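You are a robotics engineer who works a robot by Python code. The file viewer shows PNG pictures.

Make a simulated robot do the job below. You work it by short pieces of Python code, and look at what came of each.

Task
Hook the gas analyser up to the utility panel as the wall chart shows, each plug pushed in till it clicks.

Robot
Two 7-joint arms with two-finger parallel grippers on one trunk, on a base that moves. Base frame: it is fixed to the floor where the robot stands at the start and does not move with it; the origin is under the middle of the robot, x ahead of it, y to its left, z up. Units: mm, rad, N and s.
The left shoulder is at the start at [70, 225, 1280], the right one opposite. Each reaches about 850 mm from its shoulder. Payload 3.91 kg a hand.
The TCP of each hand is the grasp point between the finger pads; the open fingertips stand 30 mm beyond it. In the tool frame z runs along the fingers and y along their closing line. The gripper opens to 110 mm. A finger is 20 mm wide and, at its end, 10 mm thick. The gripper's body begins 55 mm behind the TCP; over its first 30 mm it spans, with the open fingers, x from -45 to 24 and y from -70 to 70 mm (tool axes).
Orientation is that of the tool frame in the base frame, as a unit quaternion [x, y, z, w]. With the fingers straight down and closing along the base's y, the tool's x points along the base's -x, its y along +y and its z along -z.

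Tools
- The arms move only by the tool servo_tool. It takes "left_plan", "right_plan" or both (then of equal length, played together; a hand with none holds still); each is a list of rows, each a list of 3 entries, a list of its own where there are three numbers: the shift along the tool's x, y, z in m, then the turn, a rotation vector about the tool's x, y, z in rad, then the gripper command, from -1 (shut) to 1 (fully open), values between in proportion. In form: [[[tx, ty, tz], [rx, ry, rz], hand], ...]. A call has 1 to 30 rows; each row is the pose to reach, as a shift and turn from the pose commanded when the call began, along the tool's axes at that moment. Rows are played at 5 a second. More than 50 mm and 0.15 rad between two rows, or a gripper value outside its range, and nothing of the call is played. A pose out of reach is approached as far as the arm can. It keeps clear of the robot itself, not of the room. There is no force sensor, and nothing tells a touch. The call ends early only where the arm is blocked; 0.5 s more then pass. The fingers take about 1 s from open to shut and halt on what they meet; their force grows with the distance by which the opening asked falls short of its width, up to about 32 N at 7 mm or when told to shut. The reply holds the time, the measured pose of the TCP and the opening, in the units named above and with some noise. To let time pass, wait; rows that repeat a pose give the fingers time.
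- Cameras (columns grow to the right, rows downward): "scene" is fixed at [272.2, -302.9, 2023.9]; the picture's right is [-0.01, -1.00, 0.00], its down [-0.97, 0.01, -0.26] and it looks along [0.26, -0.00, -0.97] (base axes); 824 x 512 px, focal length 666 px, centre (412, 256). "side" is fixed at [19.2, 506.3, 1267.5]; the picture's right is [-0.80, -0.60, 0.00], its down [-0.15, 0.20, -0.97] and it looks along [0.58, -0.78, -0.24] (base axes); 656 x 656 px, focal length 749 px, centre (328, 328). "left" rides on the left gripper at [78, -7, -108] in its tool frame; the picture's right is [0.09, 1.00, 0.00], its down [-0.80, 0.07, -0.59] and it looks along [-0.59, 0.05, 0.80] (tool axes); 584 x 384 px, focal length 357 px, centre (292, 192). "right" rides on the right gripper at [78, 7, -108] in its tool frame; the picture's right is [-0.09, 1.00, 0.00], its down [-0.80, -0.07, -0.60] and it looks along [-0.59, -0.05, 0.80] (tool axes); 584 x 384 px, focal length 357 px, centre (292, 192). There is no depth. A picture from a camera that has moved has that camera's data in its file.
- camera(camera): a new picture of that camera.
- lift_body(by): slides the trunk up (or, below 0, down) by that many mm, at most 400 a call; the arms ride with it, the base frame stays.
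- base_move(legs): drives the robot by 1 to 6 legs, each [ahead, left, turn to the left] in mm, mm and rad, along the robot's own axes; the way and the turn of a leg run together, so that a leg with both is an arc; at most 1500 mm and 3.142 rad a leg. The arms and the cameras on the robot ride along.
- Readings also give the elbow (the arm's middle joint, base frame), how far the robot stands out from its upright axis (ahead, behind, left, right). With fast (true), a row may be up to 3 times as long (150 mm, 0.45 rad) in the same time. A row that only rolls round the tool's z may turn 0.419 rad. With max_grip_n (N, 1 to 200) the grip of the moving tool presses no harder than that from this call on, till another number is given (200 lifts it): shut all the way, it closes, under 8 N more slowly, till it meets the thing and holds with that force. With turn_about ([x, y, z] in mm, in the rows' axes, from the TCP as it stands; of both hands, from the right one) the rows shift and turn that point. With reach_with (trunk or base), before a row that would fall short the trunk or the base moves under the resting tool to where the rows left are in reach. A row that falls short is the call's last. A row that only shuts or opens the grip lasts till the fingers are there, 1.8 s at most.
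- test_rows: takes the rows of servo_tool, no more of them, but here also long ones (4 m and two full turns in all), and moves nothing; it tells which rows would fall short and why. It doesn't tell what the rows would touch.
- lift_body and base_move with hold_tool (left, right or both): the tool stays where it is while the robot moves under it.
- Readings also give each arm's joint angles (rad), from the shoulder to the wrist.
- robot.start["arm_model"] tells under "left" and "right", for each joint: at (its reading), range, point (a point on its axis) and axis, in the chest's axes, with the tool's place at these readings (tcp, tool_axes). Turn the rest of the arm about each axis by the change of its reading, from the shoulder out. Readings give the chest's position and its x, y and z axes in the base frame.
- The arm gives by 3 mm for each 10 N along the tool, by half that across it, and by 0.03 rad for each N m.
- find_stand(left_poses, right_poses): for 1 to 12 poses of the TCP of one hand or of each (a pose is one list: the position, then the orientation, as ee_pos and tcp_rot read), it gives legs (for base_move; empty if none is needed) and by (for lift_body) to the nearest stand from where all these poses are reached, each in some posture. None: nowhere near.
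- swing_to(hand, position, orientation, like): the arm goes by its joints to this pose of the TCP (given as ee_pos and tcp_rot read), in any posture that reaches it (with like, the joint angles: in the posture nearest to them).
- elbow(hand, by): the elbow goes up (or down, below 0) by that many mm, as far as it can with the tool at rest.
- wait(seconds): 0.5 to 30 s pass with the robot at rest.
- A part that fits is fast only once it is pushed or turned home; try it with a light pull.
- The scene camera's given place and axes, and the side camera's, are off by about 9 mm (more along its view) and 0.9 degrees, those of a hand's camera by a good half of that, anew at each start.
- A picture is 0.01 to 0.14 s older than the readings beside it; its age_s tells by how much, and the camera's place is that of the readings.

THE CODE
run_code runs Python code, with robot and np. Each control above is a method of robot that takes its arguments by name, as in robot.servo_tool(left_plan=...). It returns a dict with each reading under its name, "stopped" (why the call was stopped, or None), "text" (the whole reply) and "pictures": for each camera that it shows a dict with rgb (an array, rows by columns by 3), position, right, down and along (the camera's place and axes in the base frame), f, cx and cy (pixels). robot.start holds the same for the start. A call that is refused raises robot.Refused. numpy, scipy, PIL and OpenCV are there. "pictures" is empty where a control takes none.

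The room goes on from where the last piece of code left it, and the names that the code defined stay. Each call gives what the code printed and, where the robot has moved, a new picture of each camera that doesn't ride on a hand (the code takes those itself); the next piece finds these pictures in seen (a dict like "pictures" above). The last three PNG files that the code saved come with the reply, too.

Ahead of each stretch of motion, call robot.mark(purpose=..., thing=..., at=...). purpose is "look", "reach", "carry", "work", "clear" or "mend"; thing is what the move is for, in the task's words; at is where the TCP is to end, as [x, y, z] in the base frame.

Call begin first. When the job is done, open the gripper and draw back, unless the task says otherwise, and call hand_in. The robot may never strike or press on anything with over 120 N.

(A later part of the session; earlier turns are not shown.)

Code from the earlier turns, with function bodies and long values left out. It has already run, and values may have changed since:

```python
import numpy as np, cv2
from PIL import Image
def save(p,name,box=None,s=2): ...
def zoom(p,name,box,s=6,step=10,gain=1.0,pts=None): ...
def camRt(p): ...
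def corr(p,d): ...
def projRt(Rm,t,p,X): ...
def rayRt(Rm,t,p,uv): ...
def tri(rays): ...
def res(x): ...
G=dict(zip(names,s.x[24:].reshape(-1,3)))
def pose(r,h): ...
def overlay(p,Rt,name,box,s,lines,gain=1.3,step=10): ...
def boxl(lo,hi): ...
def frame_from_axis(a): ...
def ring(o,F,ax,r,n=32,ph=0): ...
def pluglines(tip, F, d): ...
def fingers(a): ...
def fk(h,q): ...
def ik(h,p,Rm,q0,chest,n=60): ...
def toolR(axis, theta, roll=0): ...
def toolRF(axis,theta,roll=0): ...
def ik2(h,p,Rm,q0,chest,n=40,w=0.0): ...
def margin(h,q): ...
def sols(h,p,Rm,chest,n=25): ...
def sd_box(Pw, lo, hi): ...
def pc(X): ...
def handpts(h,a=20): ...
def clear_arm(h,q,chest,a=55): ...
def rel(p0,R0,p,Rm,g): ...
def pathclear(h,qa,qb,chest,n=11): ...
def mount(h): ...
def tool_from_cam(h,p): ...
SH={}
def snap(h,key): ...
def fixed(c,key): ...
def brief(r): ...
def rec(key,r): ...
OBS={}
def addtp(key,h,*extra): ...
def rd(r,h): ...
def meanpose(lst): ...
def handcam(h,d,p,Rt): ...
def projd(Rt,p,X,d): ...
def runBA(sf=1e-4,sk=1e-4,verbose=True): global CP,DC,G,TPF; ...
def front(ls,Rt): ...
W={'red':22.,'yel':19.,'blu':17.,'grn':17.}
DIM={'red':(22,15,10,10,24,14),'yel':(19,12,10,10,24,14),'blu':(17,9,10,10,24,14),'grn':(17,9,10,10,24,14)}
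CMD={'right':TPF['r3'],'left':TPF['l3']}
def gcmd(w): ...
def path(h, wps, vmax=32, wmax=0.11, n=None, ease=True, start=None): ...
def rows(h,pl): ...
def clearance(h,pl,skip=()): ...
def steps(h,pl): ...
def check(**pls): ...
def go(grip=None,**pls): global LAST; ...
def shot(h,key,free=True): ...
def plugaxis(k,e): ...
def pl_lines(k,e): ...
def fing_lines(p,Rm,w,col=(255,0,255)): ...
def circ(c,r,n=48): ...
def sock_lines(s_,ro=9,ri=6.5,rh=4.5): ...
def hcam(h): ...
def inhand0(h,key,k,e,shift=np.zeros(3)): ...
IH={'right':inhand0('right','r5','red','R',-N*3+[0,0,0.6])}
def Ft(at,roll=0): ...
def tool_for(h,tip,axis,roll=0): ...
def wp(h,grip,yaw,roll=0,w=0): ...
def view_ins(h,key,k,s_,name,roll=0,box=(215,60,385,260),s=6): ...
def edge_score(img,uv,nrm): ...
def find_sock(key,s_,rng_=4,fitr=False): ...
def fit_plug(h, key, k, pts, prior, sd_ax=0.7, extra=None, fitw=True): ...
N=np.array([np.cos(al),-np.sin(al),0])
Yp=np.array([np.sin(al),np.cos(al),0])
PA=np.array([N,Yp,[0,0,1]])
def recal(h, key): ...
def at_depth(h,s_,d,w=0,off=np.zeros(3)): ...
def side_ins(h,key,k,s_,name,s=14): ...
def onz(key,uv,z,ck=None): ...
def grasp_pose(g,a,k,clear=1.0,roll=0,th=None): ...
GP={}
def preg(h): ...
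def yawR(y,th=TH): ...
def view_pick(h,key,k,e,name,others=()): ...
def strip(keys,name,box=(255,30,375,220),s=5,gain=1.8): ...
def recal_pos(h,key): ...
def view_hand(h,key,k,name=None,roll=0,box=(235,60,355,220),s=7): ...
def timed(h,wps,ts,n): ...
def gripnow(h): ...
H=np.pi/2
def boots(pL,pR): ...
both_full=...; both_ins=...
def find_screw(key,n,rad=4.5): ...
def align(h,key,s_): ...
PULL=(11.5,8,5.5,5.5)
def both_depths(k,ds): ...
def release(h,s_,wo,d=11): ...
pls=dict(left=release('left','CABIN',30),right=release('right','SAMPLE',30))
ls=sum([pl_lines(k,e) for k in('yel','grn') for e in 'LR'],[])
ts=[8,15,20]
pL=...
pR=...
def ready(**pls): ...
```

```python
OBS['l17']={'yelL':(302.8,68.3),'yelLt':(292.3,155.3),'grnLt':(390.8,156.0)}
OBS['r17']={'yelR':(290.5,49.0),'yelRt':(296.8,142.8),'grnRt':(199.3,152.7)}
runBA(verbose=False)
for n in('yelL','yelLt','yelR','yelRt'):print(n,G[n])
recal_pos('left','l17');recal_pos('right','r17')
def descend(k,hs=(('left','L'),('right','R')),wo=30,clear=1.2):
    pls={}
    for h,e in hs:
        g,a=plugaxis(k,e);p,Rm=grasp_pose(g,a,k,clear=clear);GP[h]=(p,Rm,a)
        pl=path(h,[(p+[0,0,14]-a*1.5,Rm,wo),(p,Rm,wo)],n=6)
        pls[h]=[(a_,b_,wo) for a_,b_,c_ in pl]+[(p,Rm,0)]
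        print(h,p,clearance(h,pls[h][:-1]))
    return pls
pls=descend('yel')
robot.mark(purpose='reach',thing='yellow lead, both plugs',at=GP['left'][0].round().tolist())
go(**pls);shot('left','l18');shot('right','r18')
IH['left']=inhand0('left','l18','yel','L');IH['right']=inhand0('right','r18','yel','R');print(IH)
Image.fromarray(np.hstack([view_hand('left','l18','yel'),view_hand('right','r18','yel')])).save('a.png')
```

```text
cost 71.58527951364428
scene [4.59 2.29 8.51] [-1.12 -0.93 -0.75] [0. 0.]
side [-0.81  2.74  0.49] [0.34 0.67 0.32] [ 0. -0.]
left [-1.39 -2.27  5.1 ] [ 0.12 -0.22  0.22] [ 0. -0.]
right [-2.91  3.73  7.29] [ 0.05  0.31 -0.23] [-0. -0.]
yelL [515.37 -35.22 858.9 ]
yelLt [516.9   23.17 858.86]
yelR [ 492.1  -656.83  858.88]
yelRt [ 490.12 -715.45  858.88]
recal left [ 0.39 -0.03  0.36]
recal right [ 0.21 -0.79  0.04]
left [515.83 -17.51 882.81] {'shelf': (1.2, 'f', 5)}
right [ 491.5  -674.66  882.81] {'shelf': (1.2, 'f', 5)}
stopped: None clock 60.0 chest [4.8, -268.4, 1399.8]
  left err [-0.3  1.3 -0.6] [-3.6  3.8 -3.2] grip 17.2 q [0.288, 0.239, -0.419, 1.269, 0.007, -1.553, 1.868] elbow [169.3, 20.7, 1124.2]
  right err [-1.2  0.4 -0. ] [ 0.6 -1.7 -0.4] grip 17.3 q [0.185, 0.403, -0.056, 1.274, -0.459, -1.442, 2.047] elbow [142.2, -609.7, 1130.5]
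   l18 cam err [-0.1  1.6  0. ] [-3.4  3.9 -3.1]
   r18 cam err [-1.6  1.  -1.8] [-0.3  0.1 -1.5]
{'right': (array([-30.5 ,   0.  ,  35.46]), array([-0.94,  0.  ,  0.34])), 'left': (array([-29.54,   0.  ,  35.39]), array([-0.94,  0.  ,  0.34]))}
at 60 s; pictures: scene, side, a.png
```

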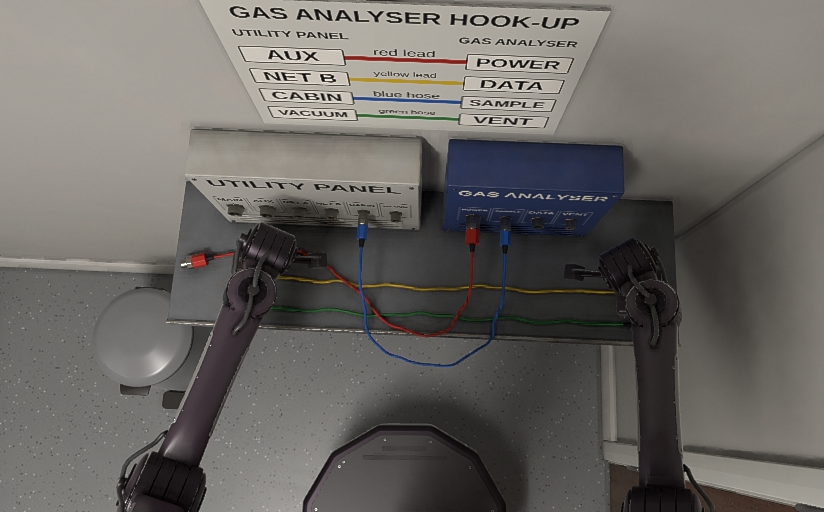

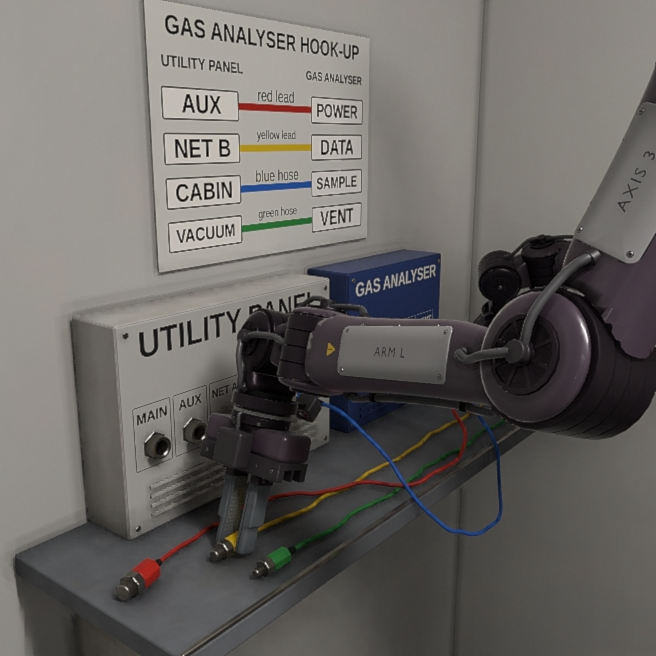

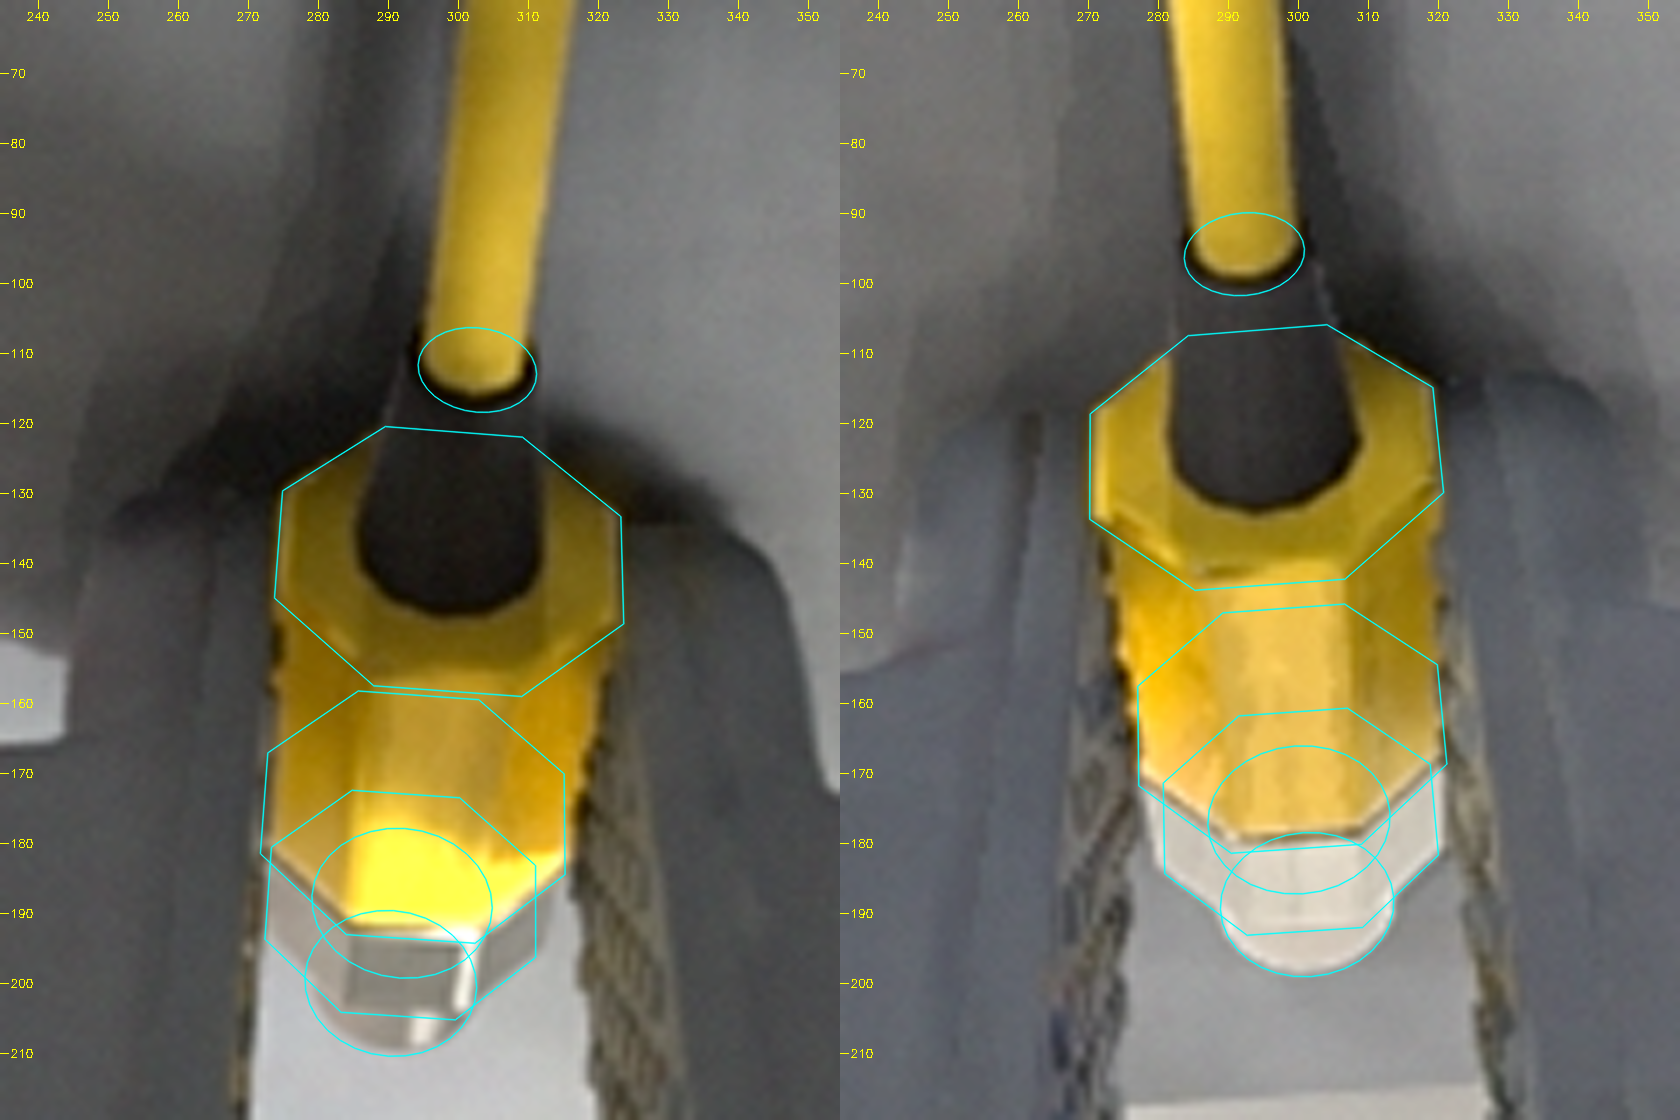

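```python
W['yel']=18.;DIM['yel']=(18,12,10,10,24,14)
IH['left']=(IH['left'][0]+[0.15,0.1,0.45],IH['left'][1]);IH['right']=(IH['right'][0]+[0.15,0.05,0.45],IH['right'][1])
gl,gr=gripnow('left'),gripnow('right');ts=[4,10,16,21,26]
pL=timed('left',[wp('left',gl+[-3,-1,45],H-0.03),wp('left',[450,-21,958],1.15),wp('left',[435,-88,965],0.52),wp('left',[482,-142,955],0.1),at_depth('left','NETB',-20)],ts,26)
pR=timed('right',[wp('right',gr+[-3,1,45],-H+0.03),wp('right',[427,-672,958],-1.15),wp('right',[420,-588,965],-0.52),wp('right',[470,-510,955],-0.1),at_depth('right','DATA',-20)],ts,26)
print(boots(pL,pR))
if ready(left=pL,right=pR):
    robot.mark(purpose='carry',thing='yellow lead, plugs to NET B and DATA',at=pL[-1][0].round().tolist())
    go(left=pL,right=pR);shot('left','l19');shot('right','r19')
    both_ins('l19','r19','yel','a.png');both_full('l19','r19','b.png');side_ins('left','l19','yel','NETB','c.png')
```

```text
[622. 622. 621. 620. 619. 617. 615. 612. 608. 604. 594. 576. 552. 525. 498. 474. 450. 422. 396. 375. 363. 357. 352. 349. 346. 346.]
left 26 (np.float64(18.0), 0.114) {'shelf': (8.4, 'f', 0)}
right 26 (np.float64(21.5), 0.114) {'shelf': (8.4, 'f', 0)}
every row is in reach
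stopped: None clock 65.6 chest [5.0, -268.2, 1398.9]
  left err [-0.9 -0.2 -1.1] [ 2.  -0.7  2.9] grip 17.2 q [0.223, 0.14, -0.312, 1.602, -0.642, -1.398, 0.93] elbow [154.3, -3.7, 1114.4]
  right err [-2.   0.2 -0.5] [ 3.1  3.3 -3. ] grip 17.3 q [0.164, 0.255, -0.019, 1.644, -1.093, -1.307, 1.19] elbow [138.5, -565.9, 1117.8]
   l19 cam err [-1.   0.7  0.2] [3.  0.9 2.5]
   r19 cam err [-0.1  0.9  0.8] [ 3.1  1.9 -3. ]
at 66 s; pictures: scene, side, a.png, b.png, c.png
```

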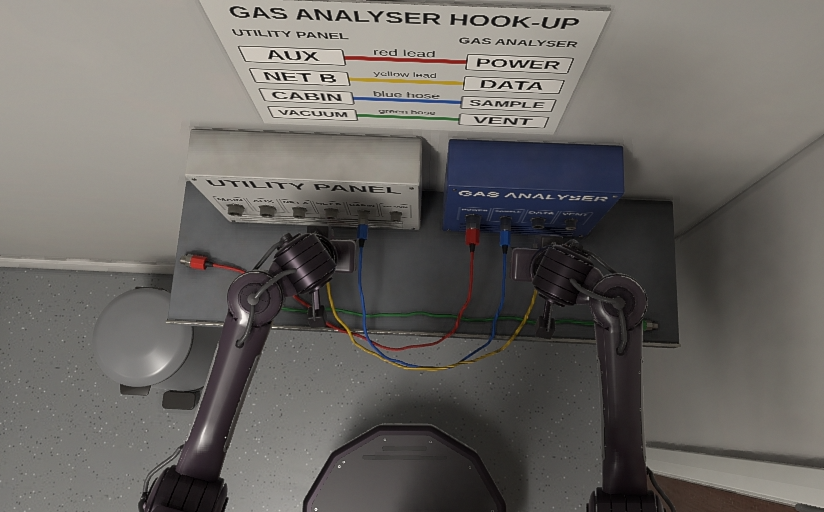

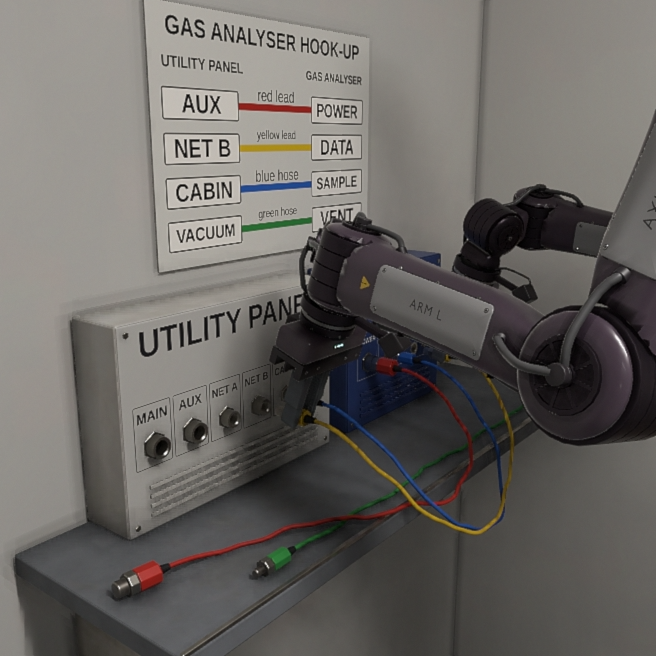

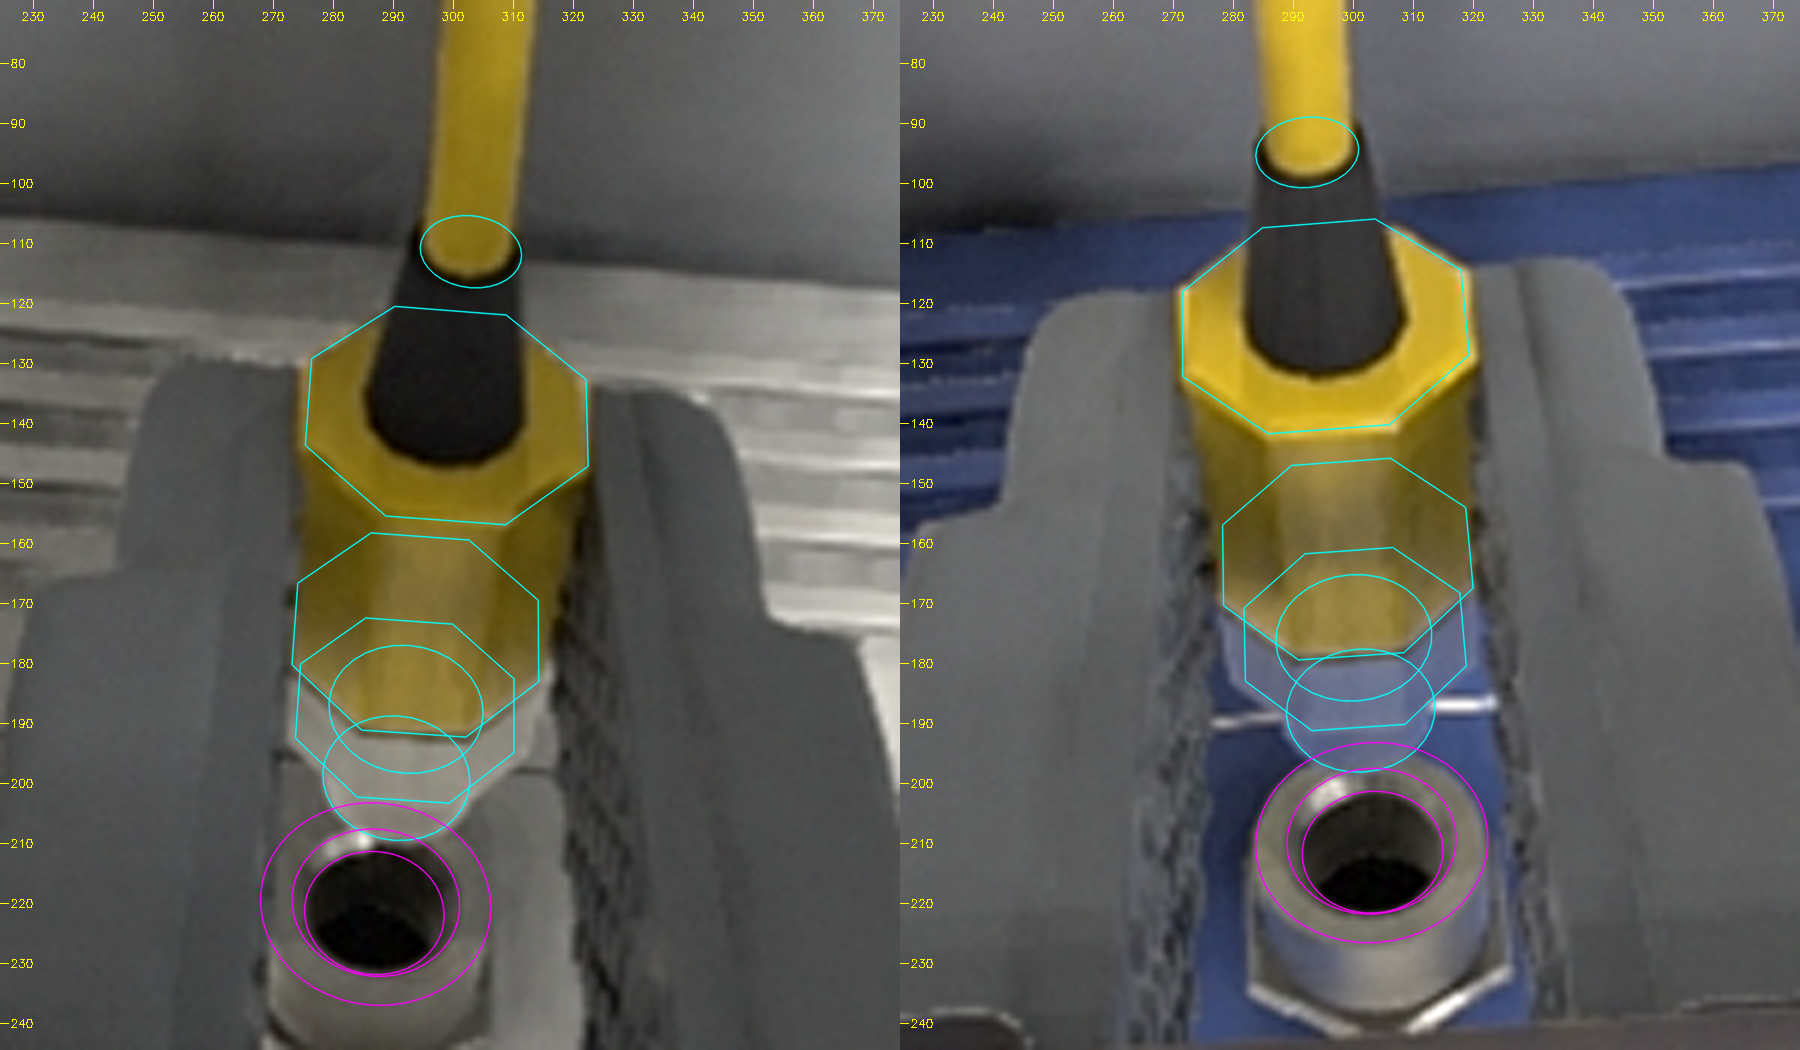

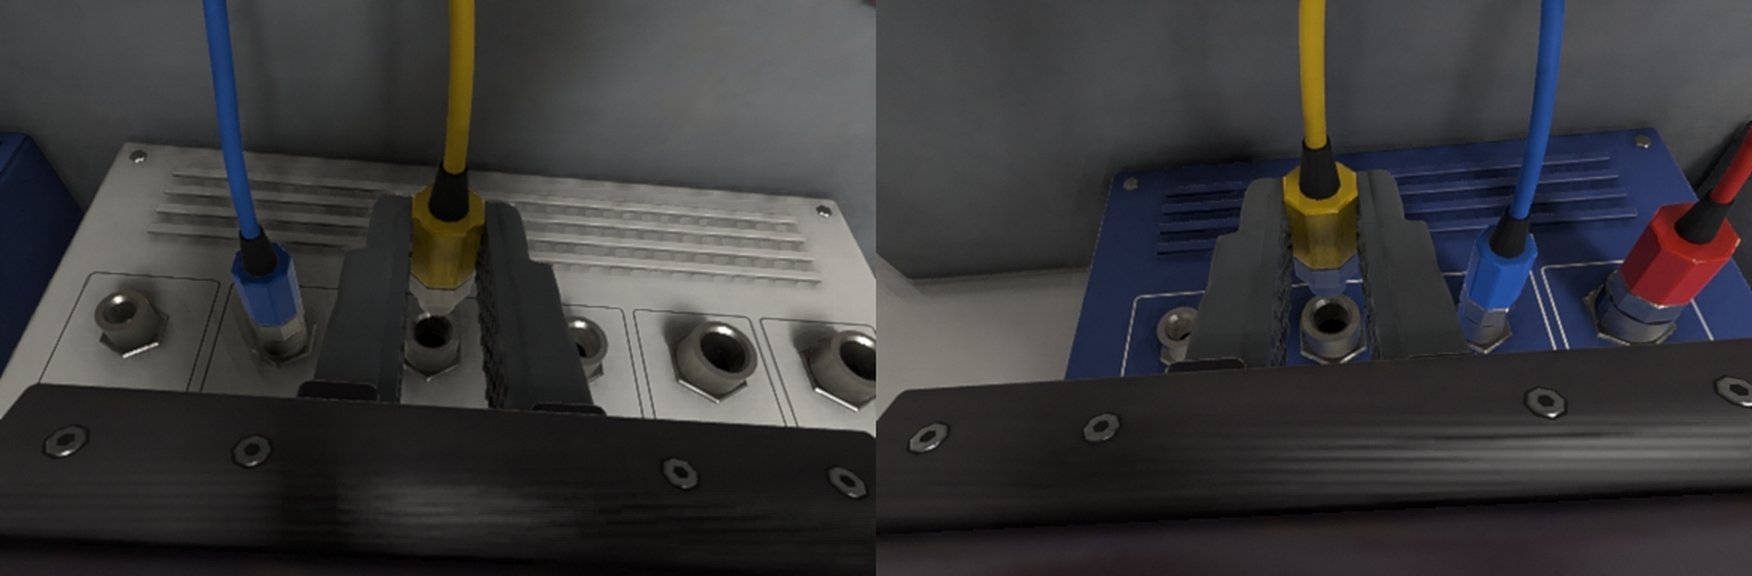

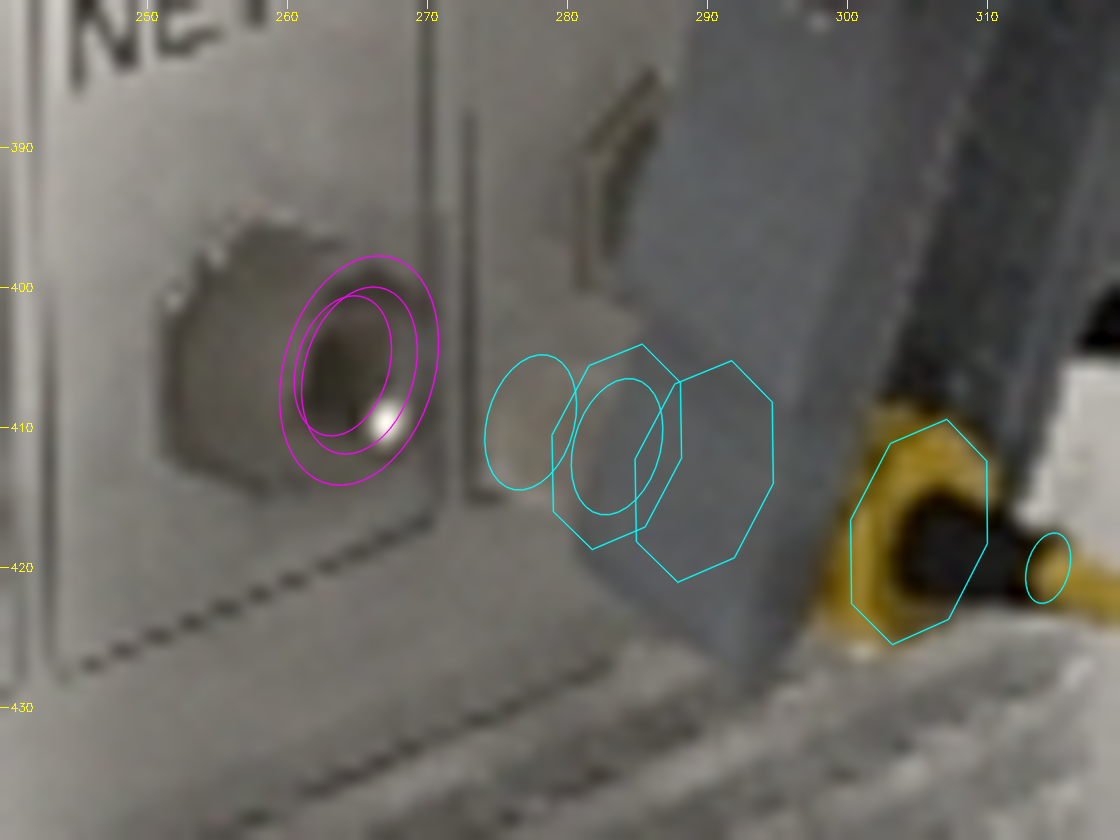

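```python
OBS['l19']={s_:find_sock('l19',s_) for s_ in('NETB','VACUUM','AUX')}
OBS['r19']={s_:find_sock('r19',s_) for s_ in('DATA',)}
runBA(verbose=False)
def align(h,key,s_):
    p,Rm=TPF[key];e=PA@(p+Rm@IH[h][0]-G[s_]);print(h,'tip-socket',e.round(2),'axis mrad',(PA@Rm@IH[h][1]*1000).round(1)[1:],'fit-cmd',(p-CMD[h][0]).round(2),'resid',{n:(projRt(*CP[key],SH[key],G[n])-uv).round(1).tolist() for n,uv in OBS[key].items()})
    return np.abs(e[1:]).max()<1.5
ok=align('left','l19','NETB')&align('right','r19','DATA')
if ok:
    recal_pos('left','l19');recal_pos('right','r19')
    robot.mark(purpose='work',thing='yellow lead, plugs into NET B and DATA',at=at_depth('left','NETB',10)[0].round().tolist())
    go(**both_depths('yel',(-15,-9,-4,-1,1.5,4.5,8,11.5,14.5,16,16)));shot('left','l20',free=False);shot('right','r20',free=False)
    strip(['l20','r20'],'a.png',(240,80,360,235),7)
```

```text
l19 NETB shift [0.5  0.25] score 7.7 r 10.3 7.5
   l19 VACUUM shift [ 0.   -0.25] score 9.1 r 8.5 5.7
   l19 AUX shift [0.25 0.5 ] score 10.9 r 12.1 9.2
   r19 DATA shift [-0.25  1.  ] score 9.8 r 10.3 7.5
cost 72.321827474462
scene [4.54 2.29 8.36] [-1.12 -0.93 -0.75] [0. 0.]
side [-0.83  2.69  0.38] [0.34 0.67 0.32] [ 0. -0.]
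left [-1.44 -2.29  5.12] [ 0.12 -0.2   0.19] [ 0. -0.]
right [-2.9   3.71  7.29] [ 0.05  0.31 -0.23] [-0. -0.]
left tip-socket [-20.43   0.03  -0.33] axis mrad [ 2.7 -0.2] fit-cmd [-0.39 -0.02 -0.24] resid {'NETB': [-0.2, -0.0], 'VACUUM': [0.1, 0.1], 'AUX': [0.1, -0.1]}
right tip-socket [-20.76   0.34  -0.41] axis mrad [-2.3 -2.3] fit-cmd [-0.66  0.4  -0.25] resid {'DATA': [0.0, -0.1]}
recal left [-0.39 -0.02 -0.24]
recal right [-0.66  0.4  -0.25]
stopped: None clock 68.0 chest [-1.4, -268.0, 1399.2]
  left err [-5.7 -0.8 -0.1] [ 7.2 13.4 -2.3] grip 17.2 q [0.349, 0.12, -0.319, 1.436, -0.663, -1.363, 0.934] elbow [191.7, -10.6, 1128.3]
  right err [-6.2  0.9  0.2] [-0.2  7.3  4.5] grip 17.3 q [0.281, 0.271, -0.075, 1.497, -1.028, -1.274, 1.136] elbow [171.2, -573.0, 1126.0]
   l20 cam err [-4.2  0.1 -0.7] [ 5.2  9.7 -0. ]
   r20 cam err [-5.3  1.5 -0.3] [1.1 6.7 4.6]
at 68 s; pictures: scene, side, a.png
```

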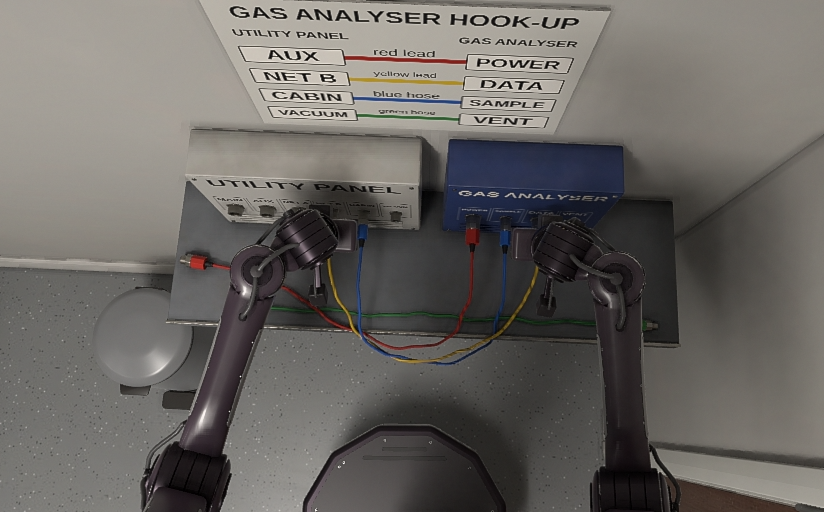

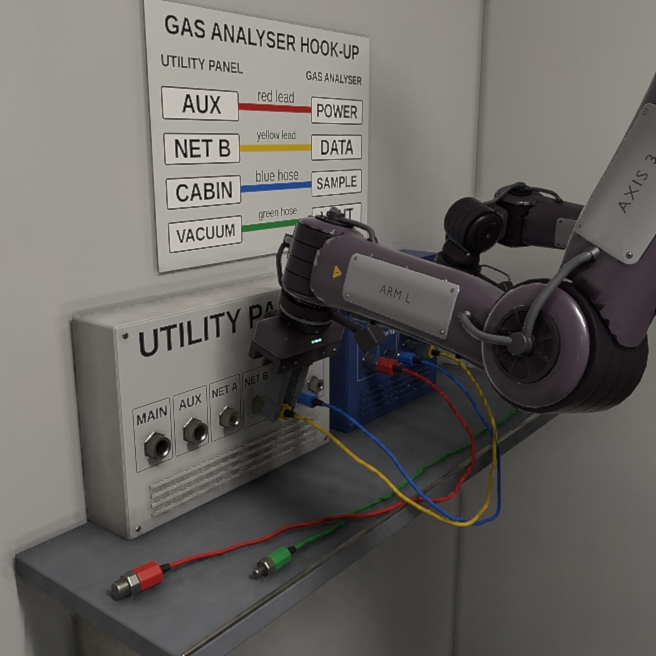

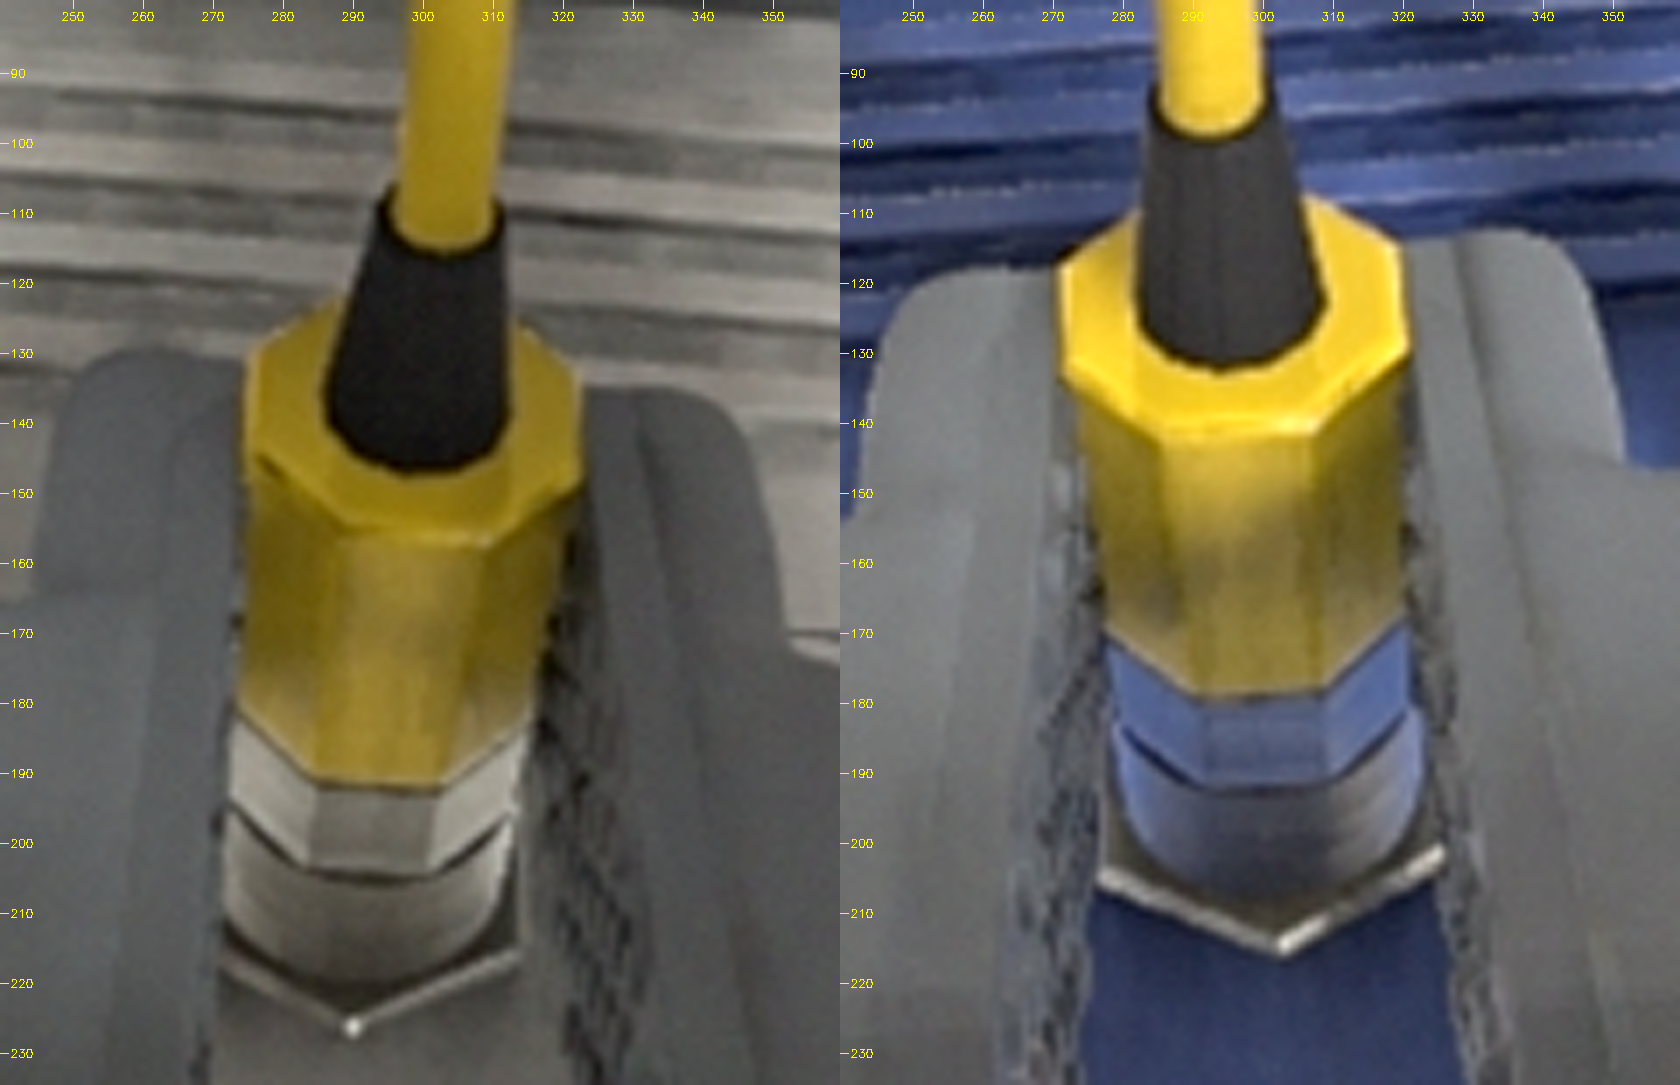

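```python
go(**both_depths('yel',PULL));shot('left','l21',free=False);shot('right','r21',free=False)
strip(['l20','l21','r20','r21'],'a.png',(260,120,335,235),6)
```

```text
stopped: None clock 69.1 chest [9.3, -269.3, 1401.0]
  left err [ 4.4 -1.2 -0.5] [-0.1 -4.9  2.5] grip 17.2 q [0.314, 0.136, -0.326, 1.496, -0.658, -1.361, 0.946] elbow [177.8, -6.8, 1121.0]
  right err [ 3.9  0.5 -0.2] [ 2.2 -6.9  0.9] grip 17.3 q [0.241, 0.278, -0.066, 1.555, -1.026, -1.271, 1.148] elbow [163.4, -571.9, 1123.7]
   l21 cam err [ 5.6  0.8 -0.1] [ 1.2 -3.7  3.1]
   r21 cam err [4.9 0.9 0.8] [ 3.2 -9.4 -0.8]
at 69 s; pictures: scene, side, a.png
```

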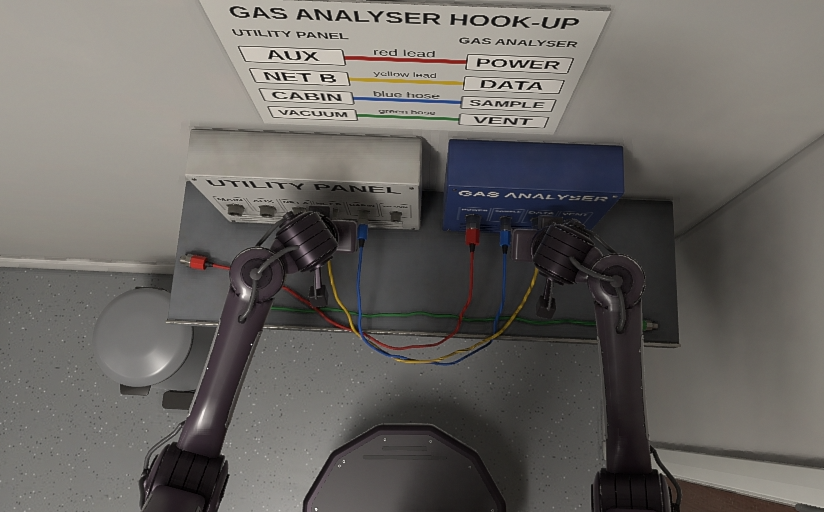

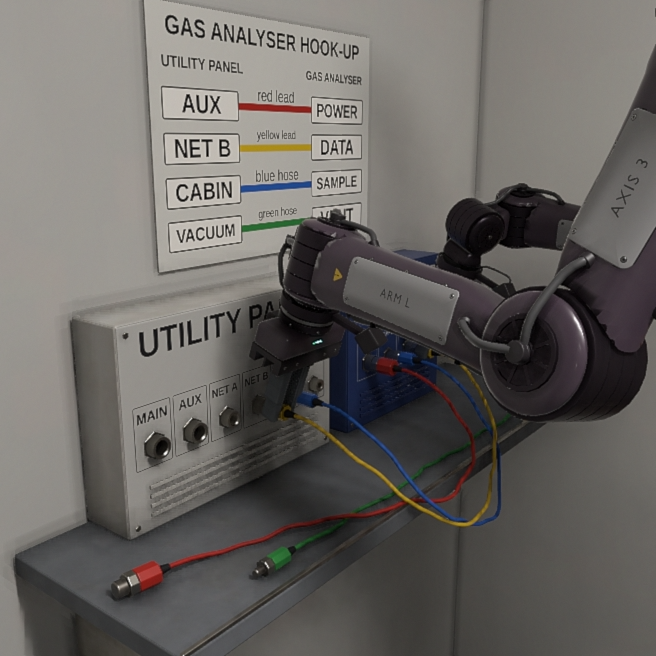

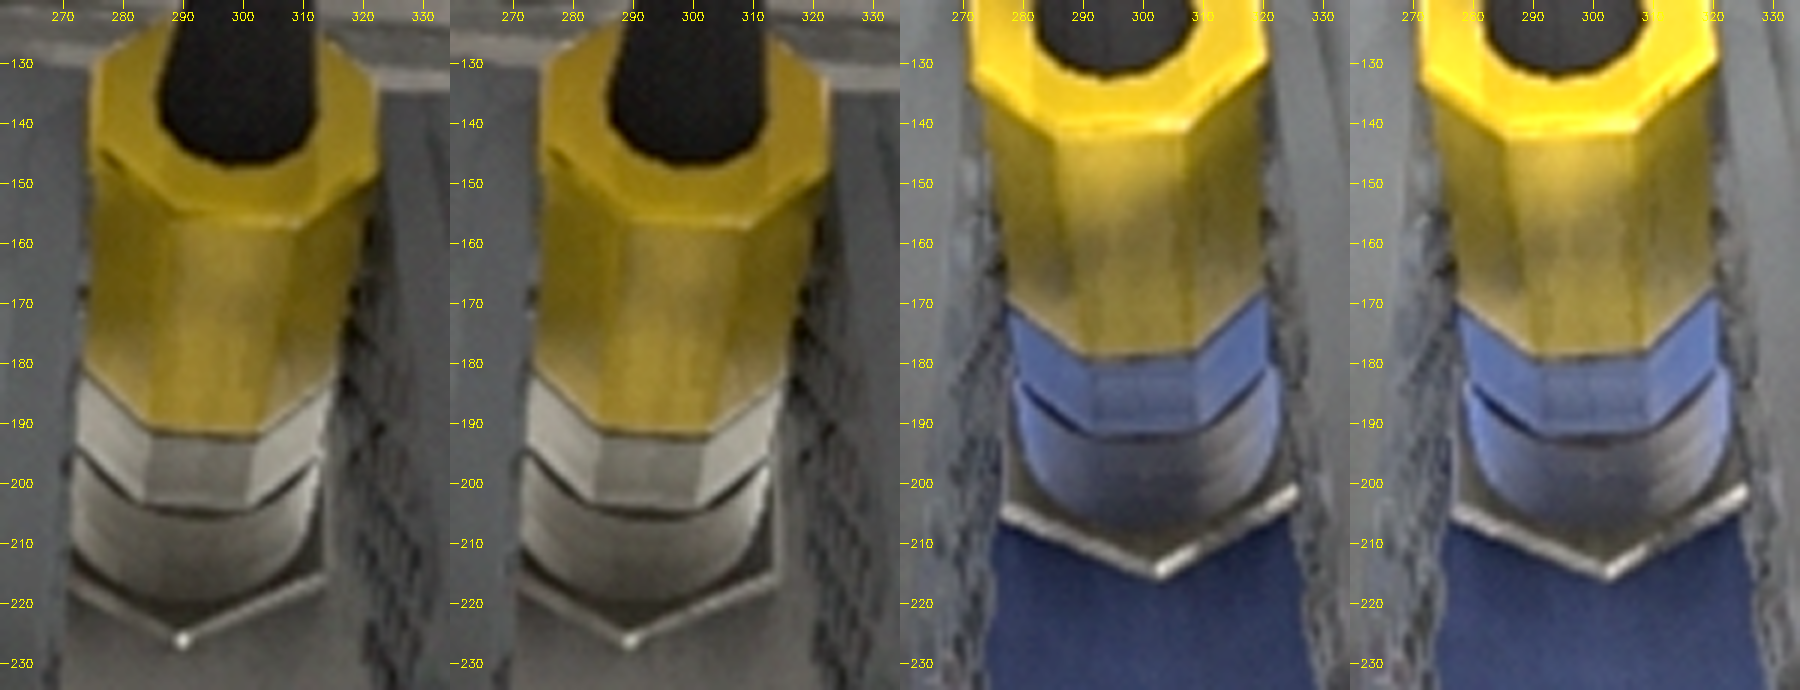

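```python
pls=dict(left=release('left','NETB',29,10.5),right=release('right','DATA',29,10.5))
robot.mark(purpose='clear',thing='yellow lead, plugs in NET B and DATA',at=pls['left'][-1][0].round().tolist())
go(**pls);shot('left','l22');shot('right','r22');both_full('l22','r22','a.png')
fixed('scene','scene22');fixed('side','side22')
ls=sum([pl_lines(k,e) for k in('grn',) for e in 'LR'],[])
overlay(SH['side22'],CP['side0'],'b.png',(90,330,560,620),3.5,ls,step=20)
overlay(SH['scene22'],CP['scene0'],'c.png',(170,200,690,385),3.2,ls,step=20,gain=1.6)
def onplane(ck,uv,yp):
    o,d=rayRt(*CP[ck],SH[ck],uv);t=(yp-pc(o)[1])/(d@Yp);return o+d*t
print([onplane('side0',uv,-216).round() for uv in[(330,405),(360,428),(385,455),(405,480)]])
```

```text
stopped: None clock 71.8 chest [6.0, -267.9, 1401.3]
  left err [-1.7 -0.9 -0.1] [-0.1 -2.9  2.5] grip 28.6 q [0.201, 0.044, -0.199, 1.707, -0.75, -1.536, 0.918] elbow [148.8, -36.8, 1111.1]
  right err [ 1.2  1.  -1.8] [ 2.7  1.3 -1. ] grip 29.5 q [0.183, -0.002, 0.23, 1.728, -1.269, -1.545, 1.08] elbow [144.6, -494.6, 1107.3]
   l22 cam err [-1.6  1.6  1.1] [ 0.5 -2.3  2.1]
   r22 cam err [ 0.6  0.3 -1.2] [3.4 2.6 0.6]
[array([ 536., -207.,  949.]), array([ 490., -205.,  930.]), array([ 453., -204.,  904.]), array([ 425., -203.,  880.])]
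at 72 s; pictures: scene, side, a.png, b.png, c.png
```

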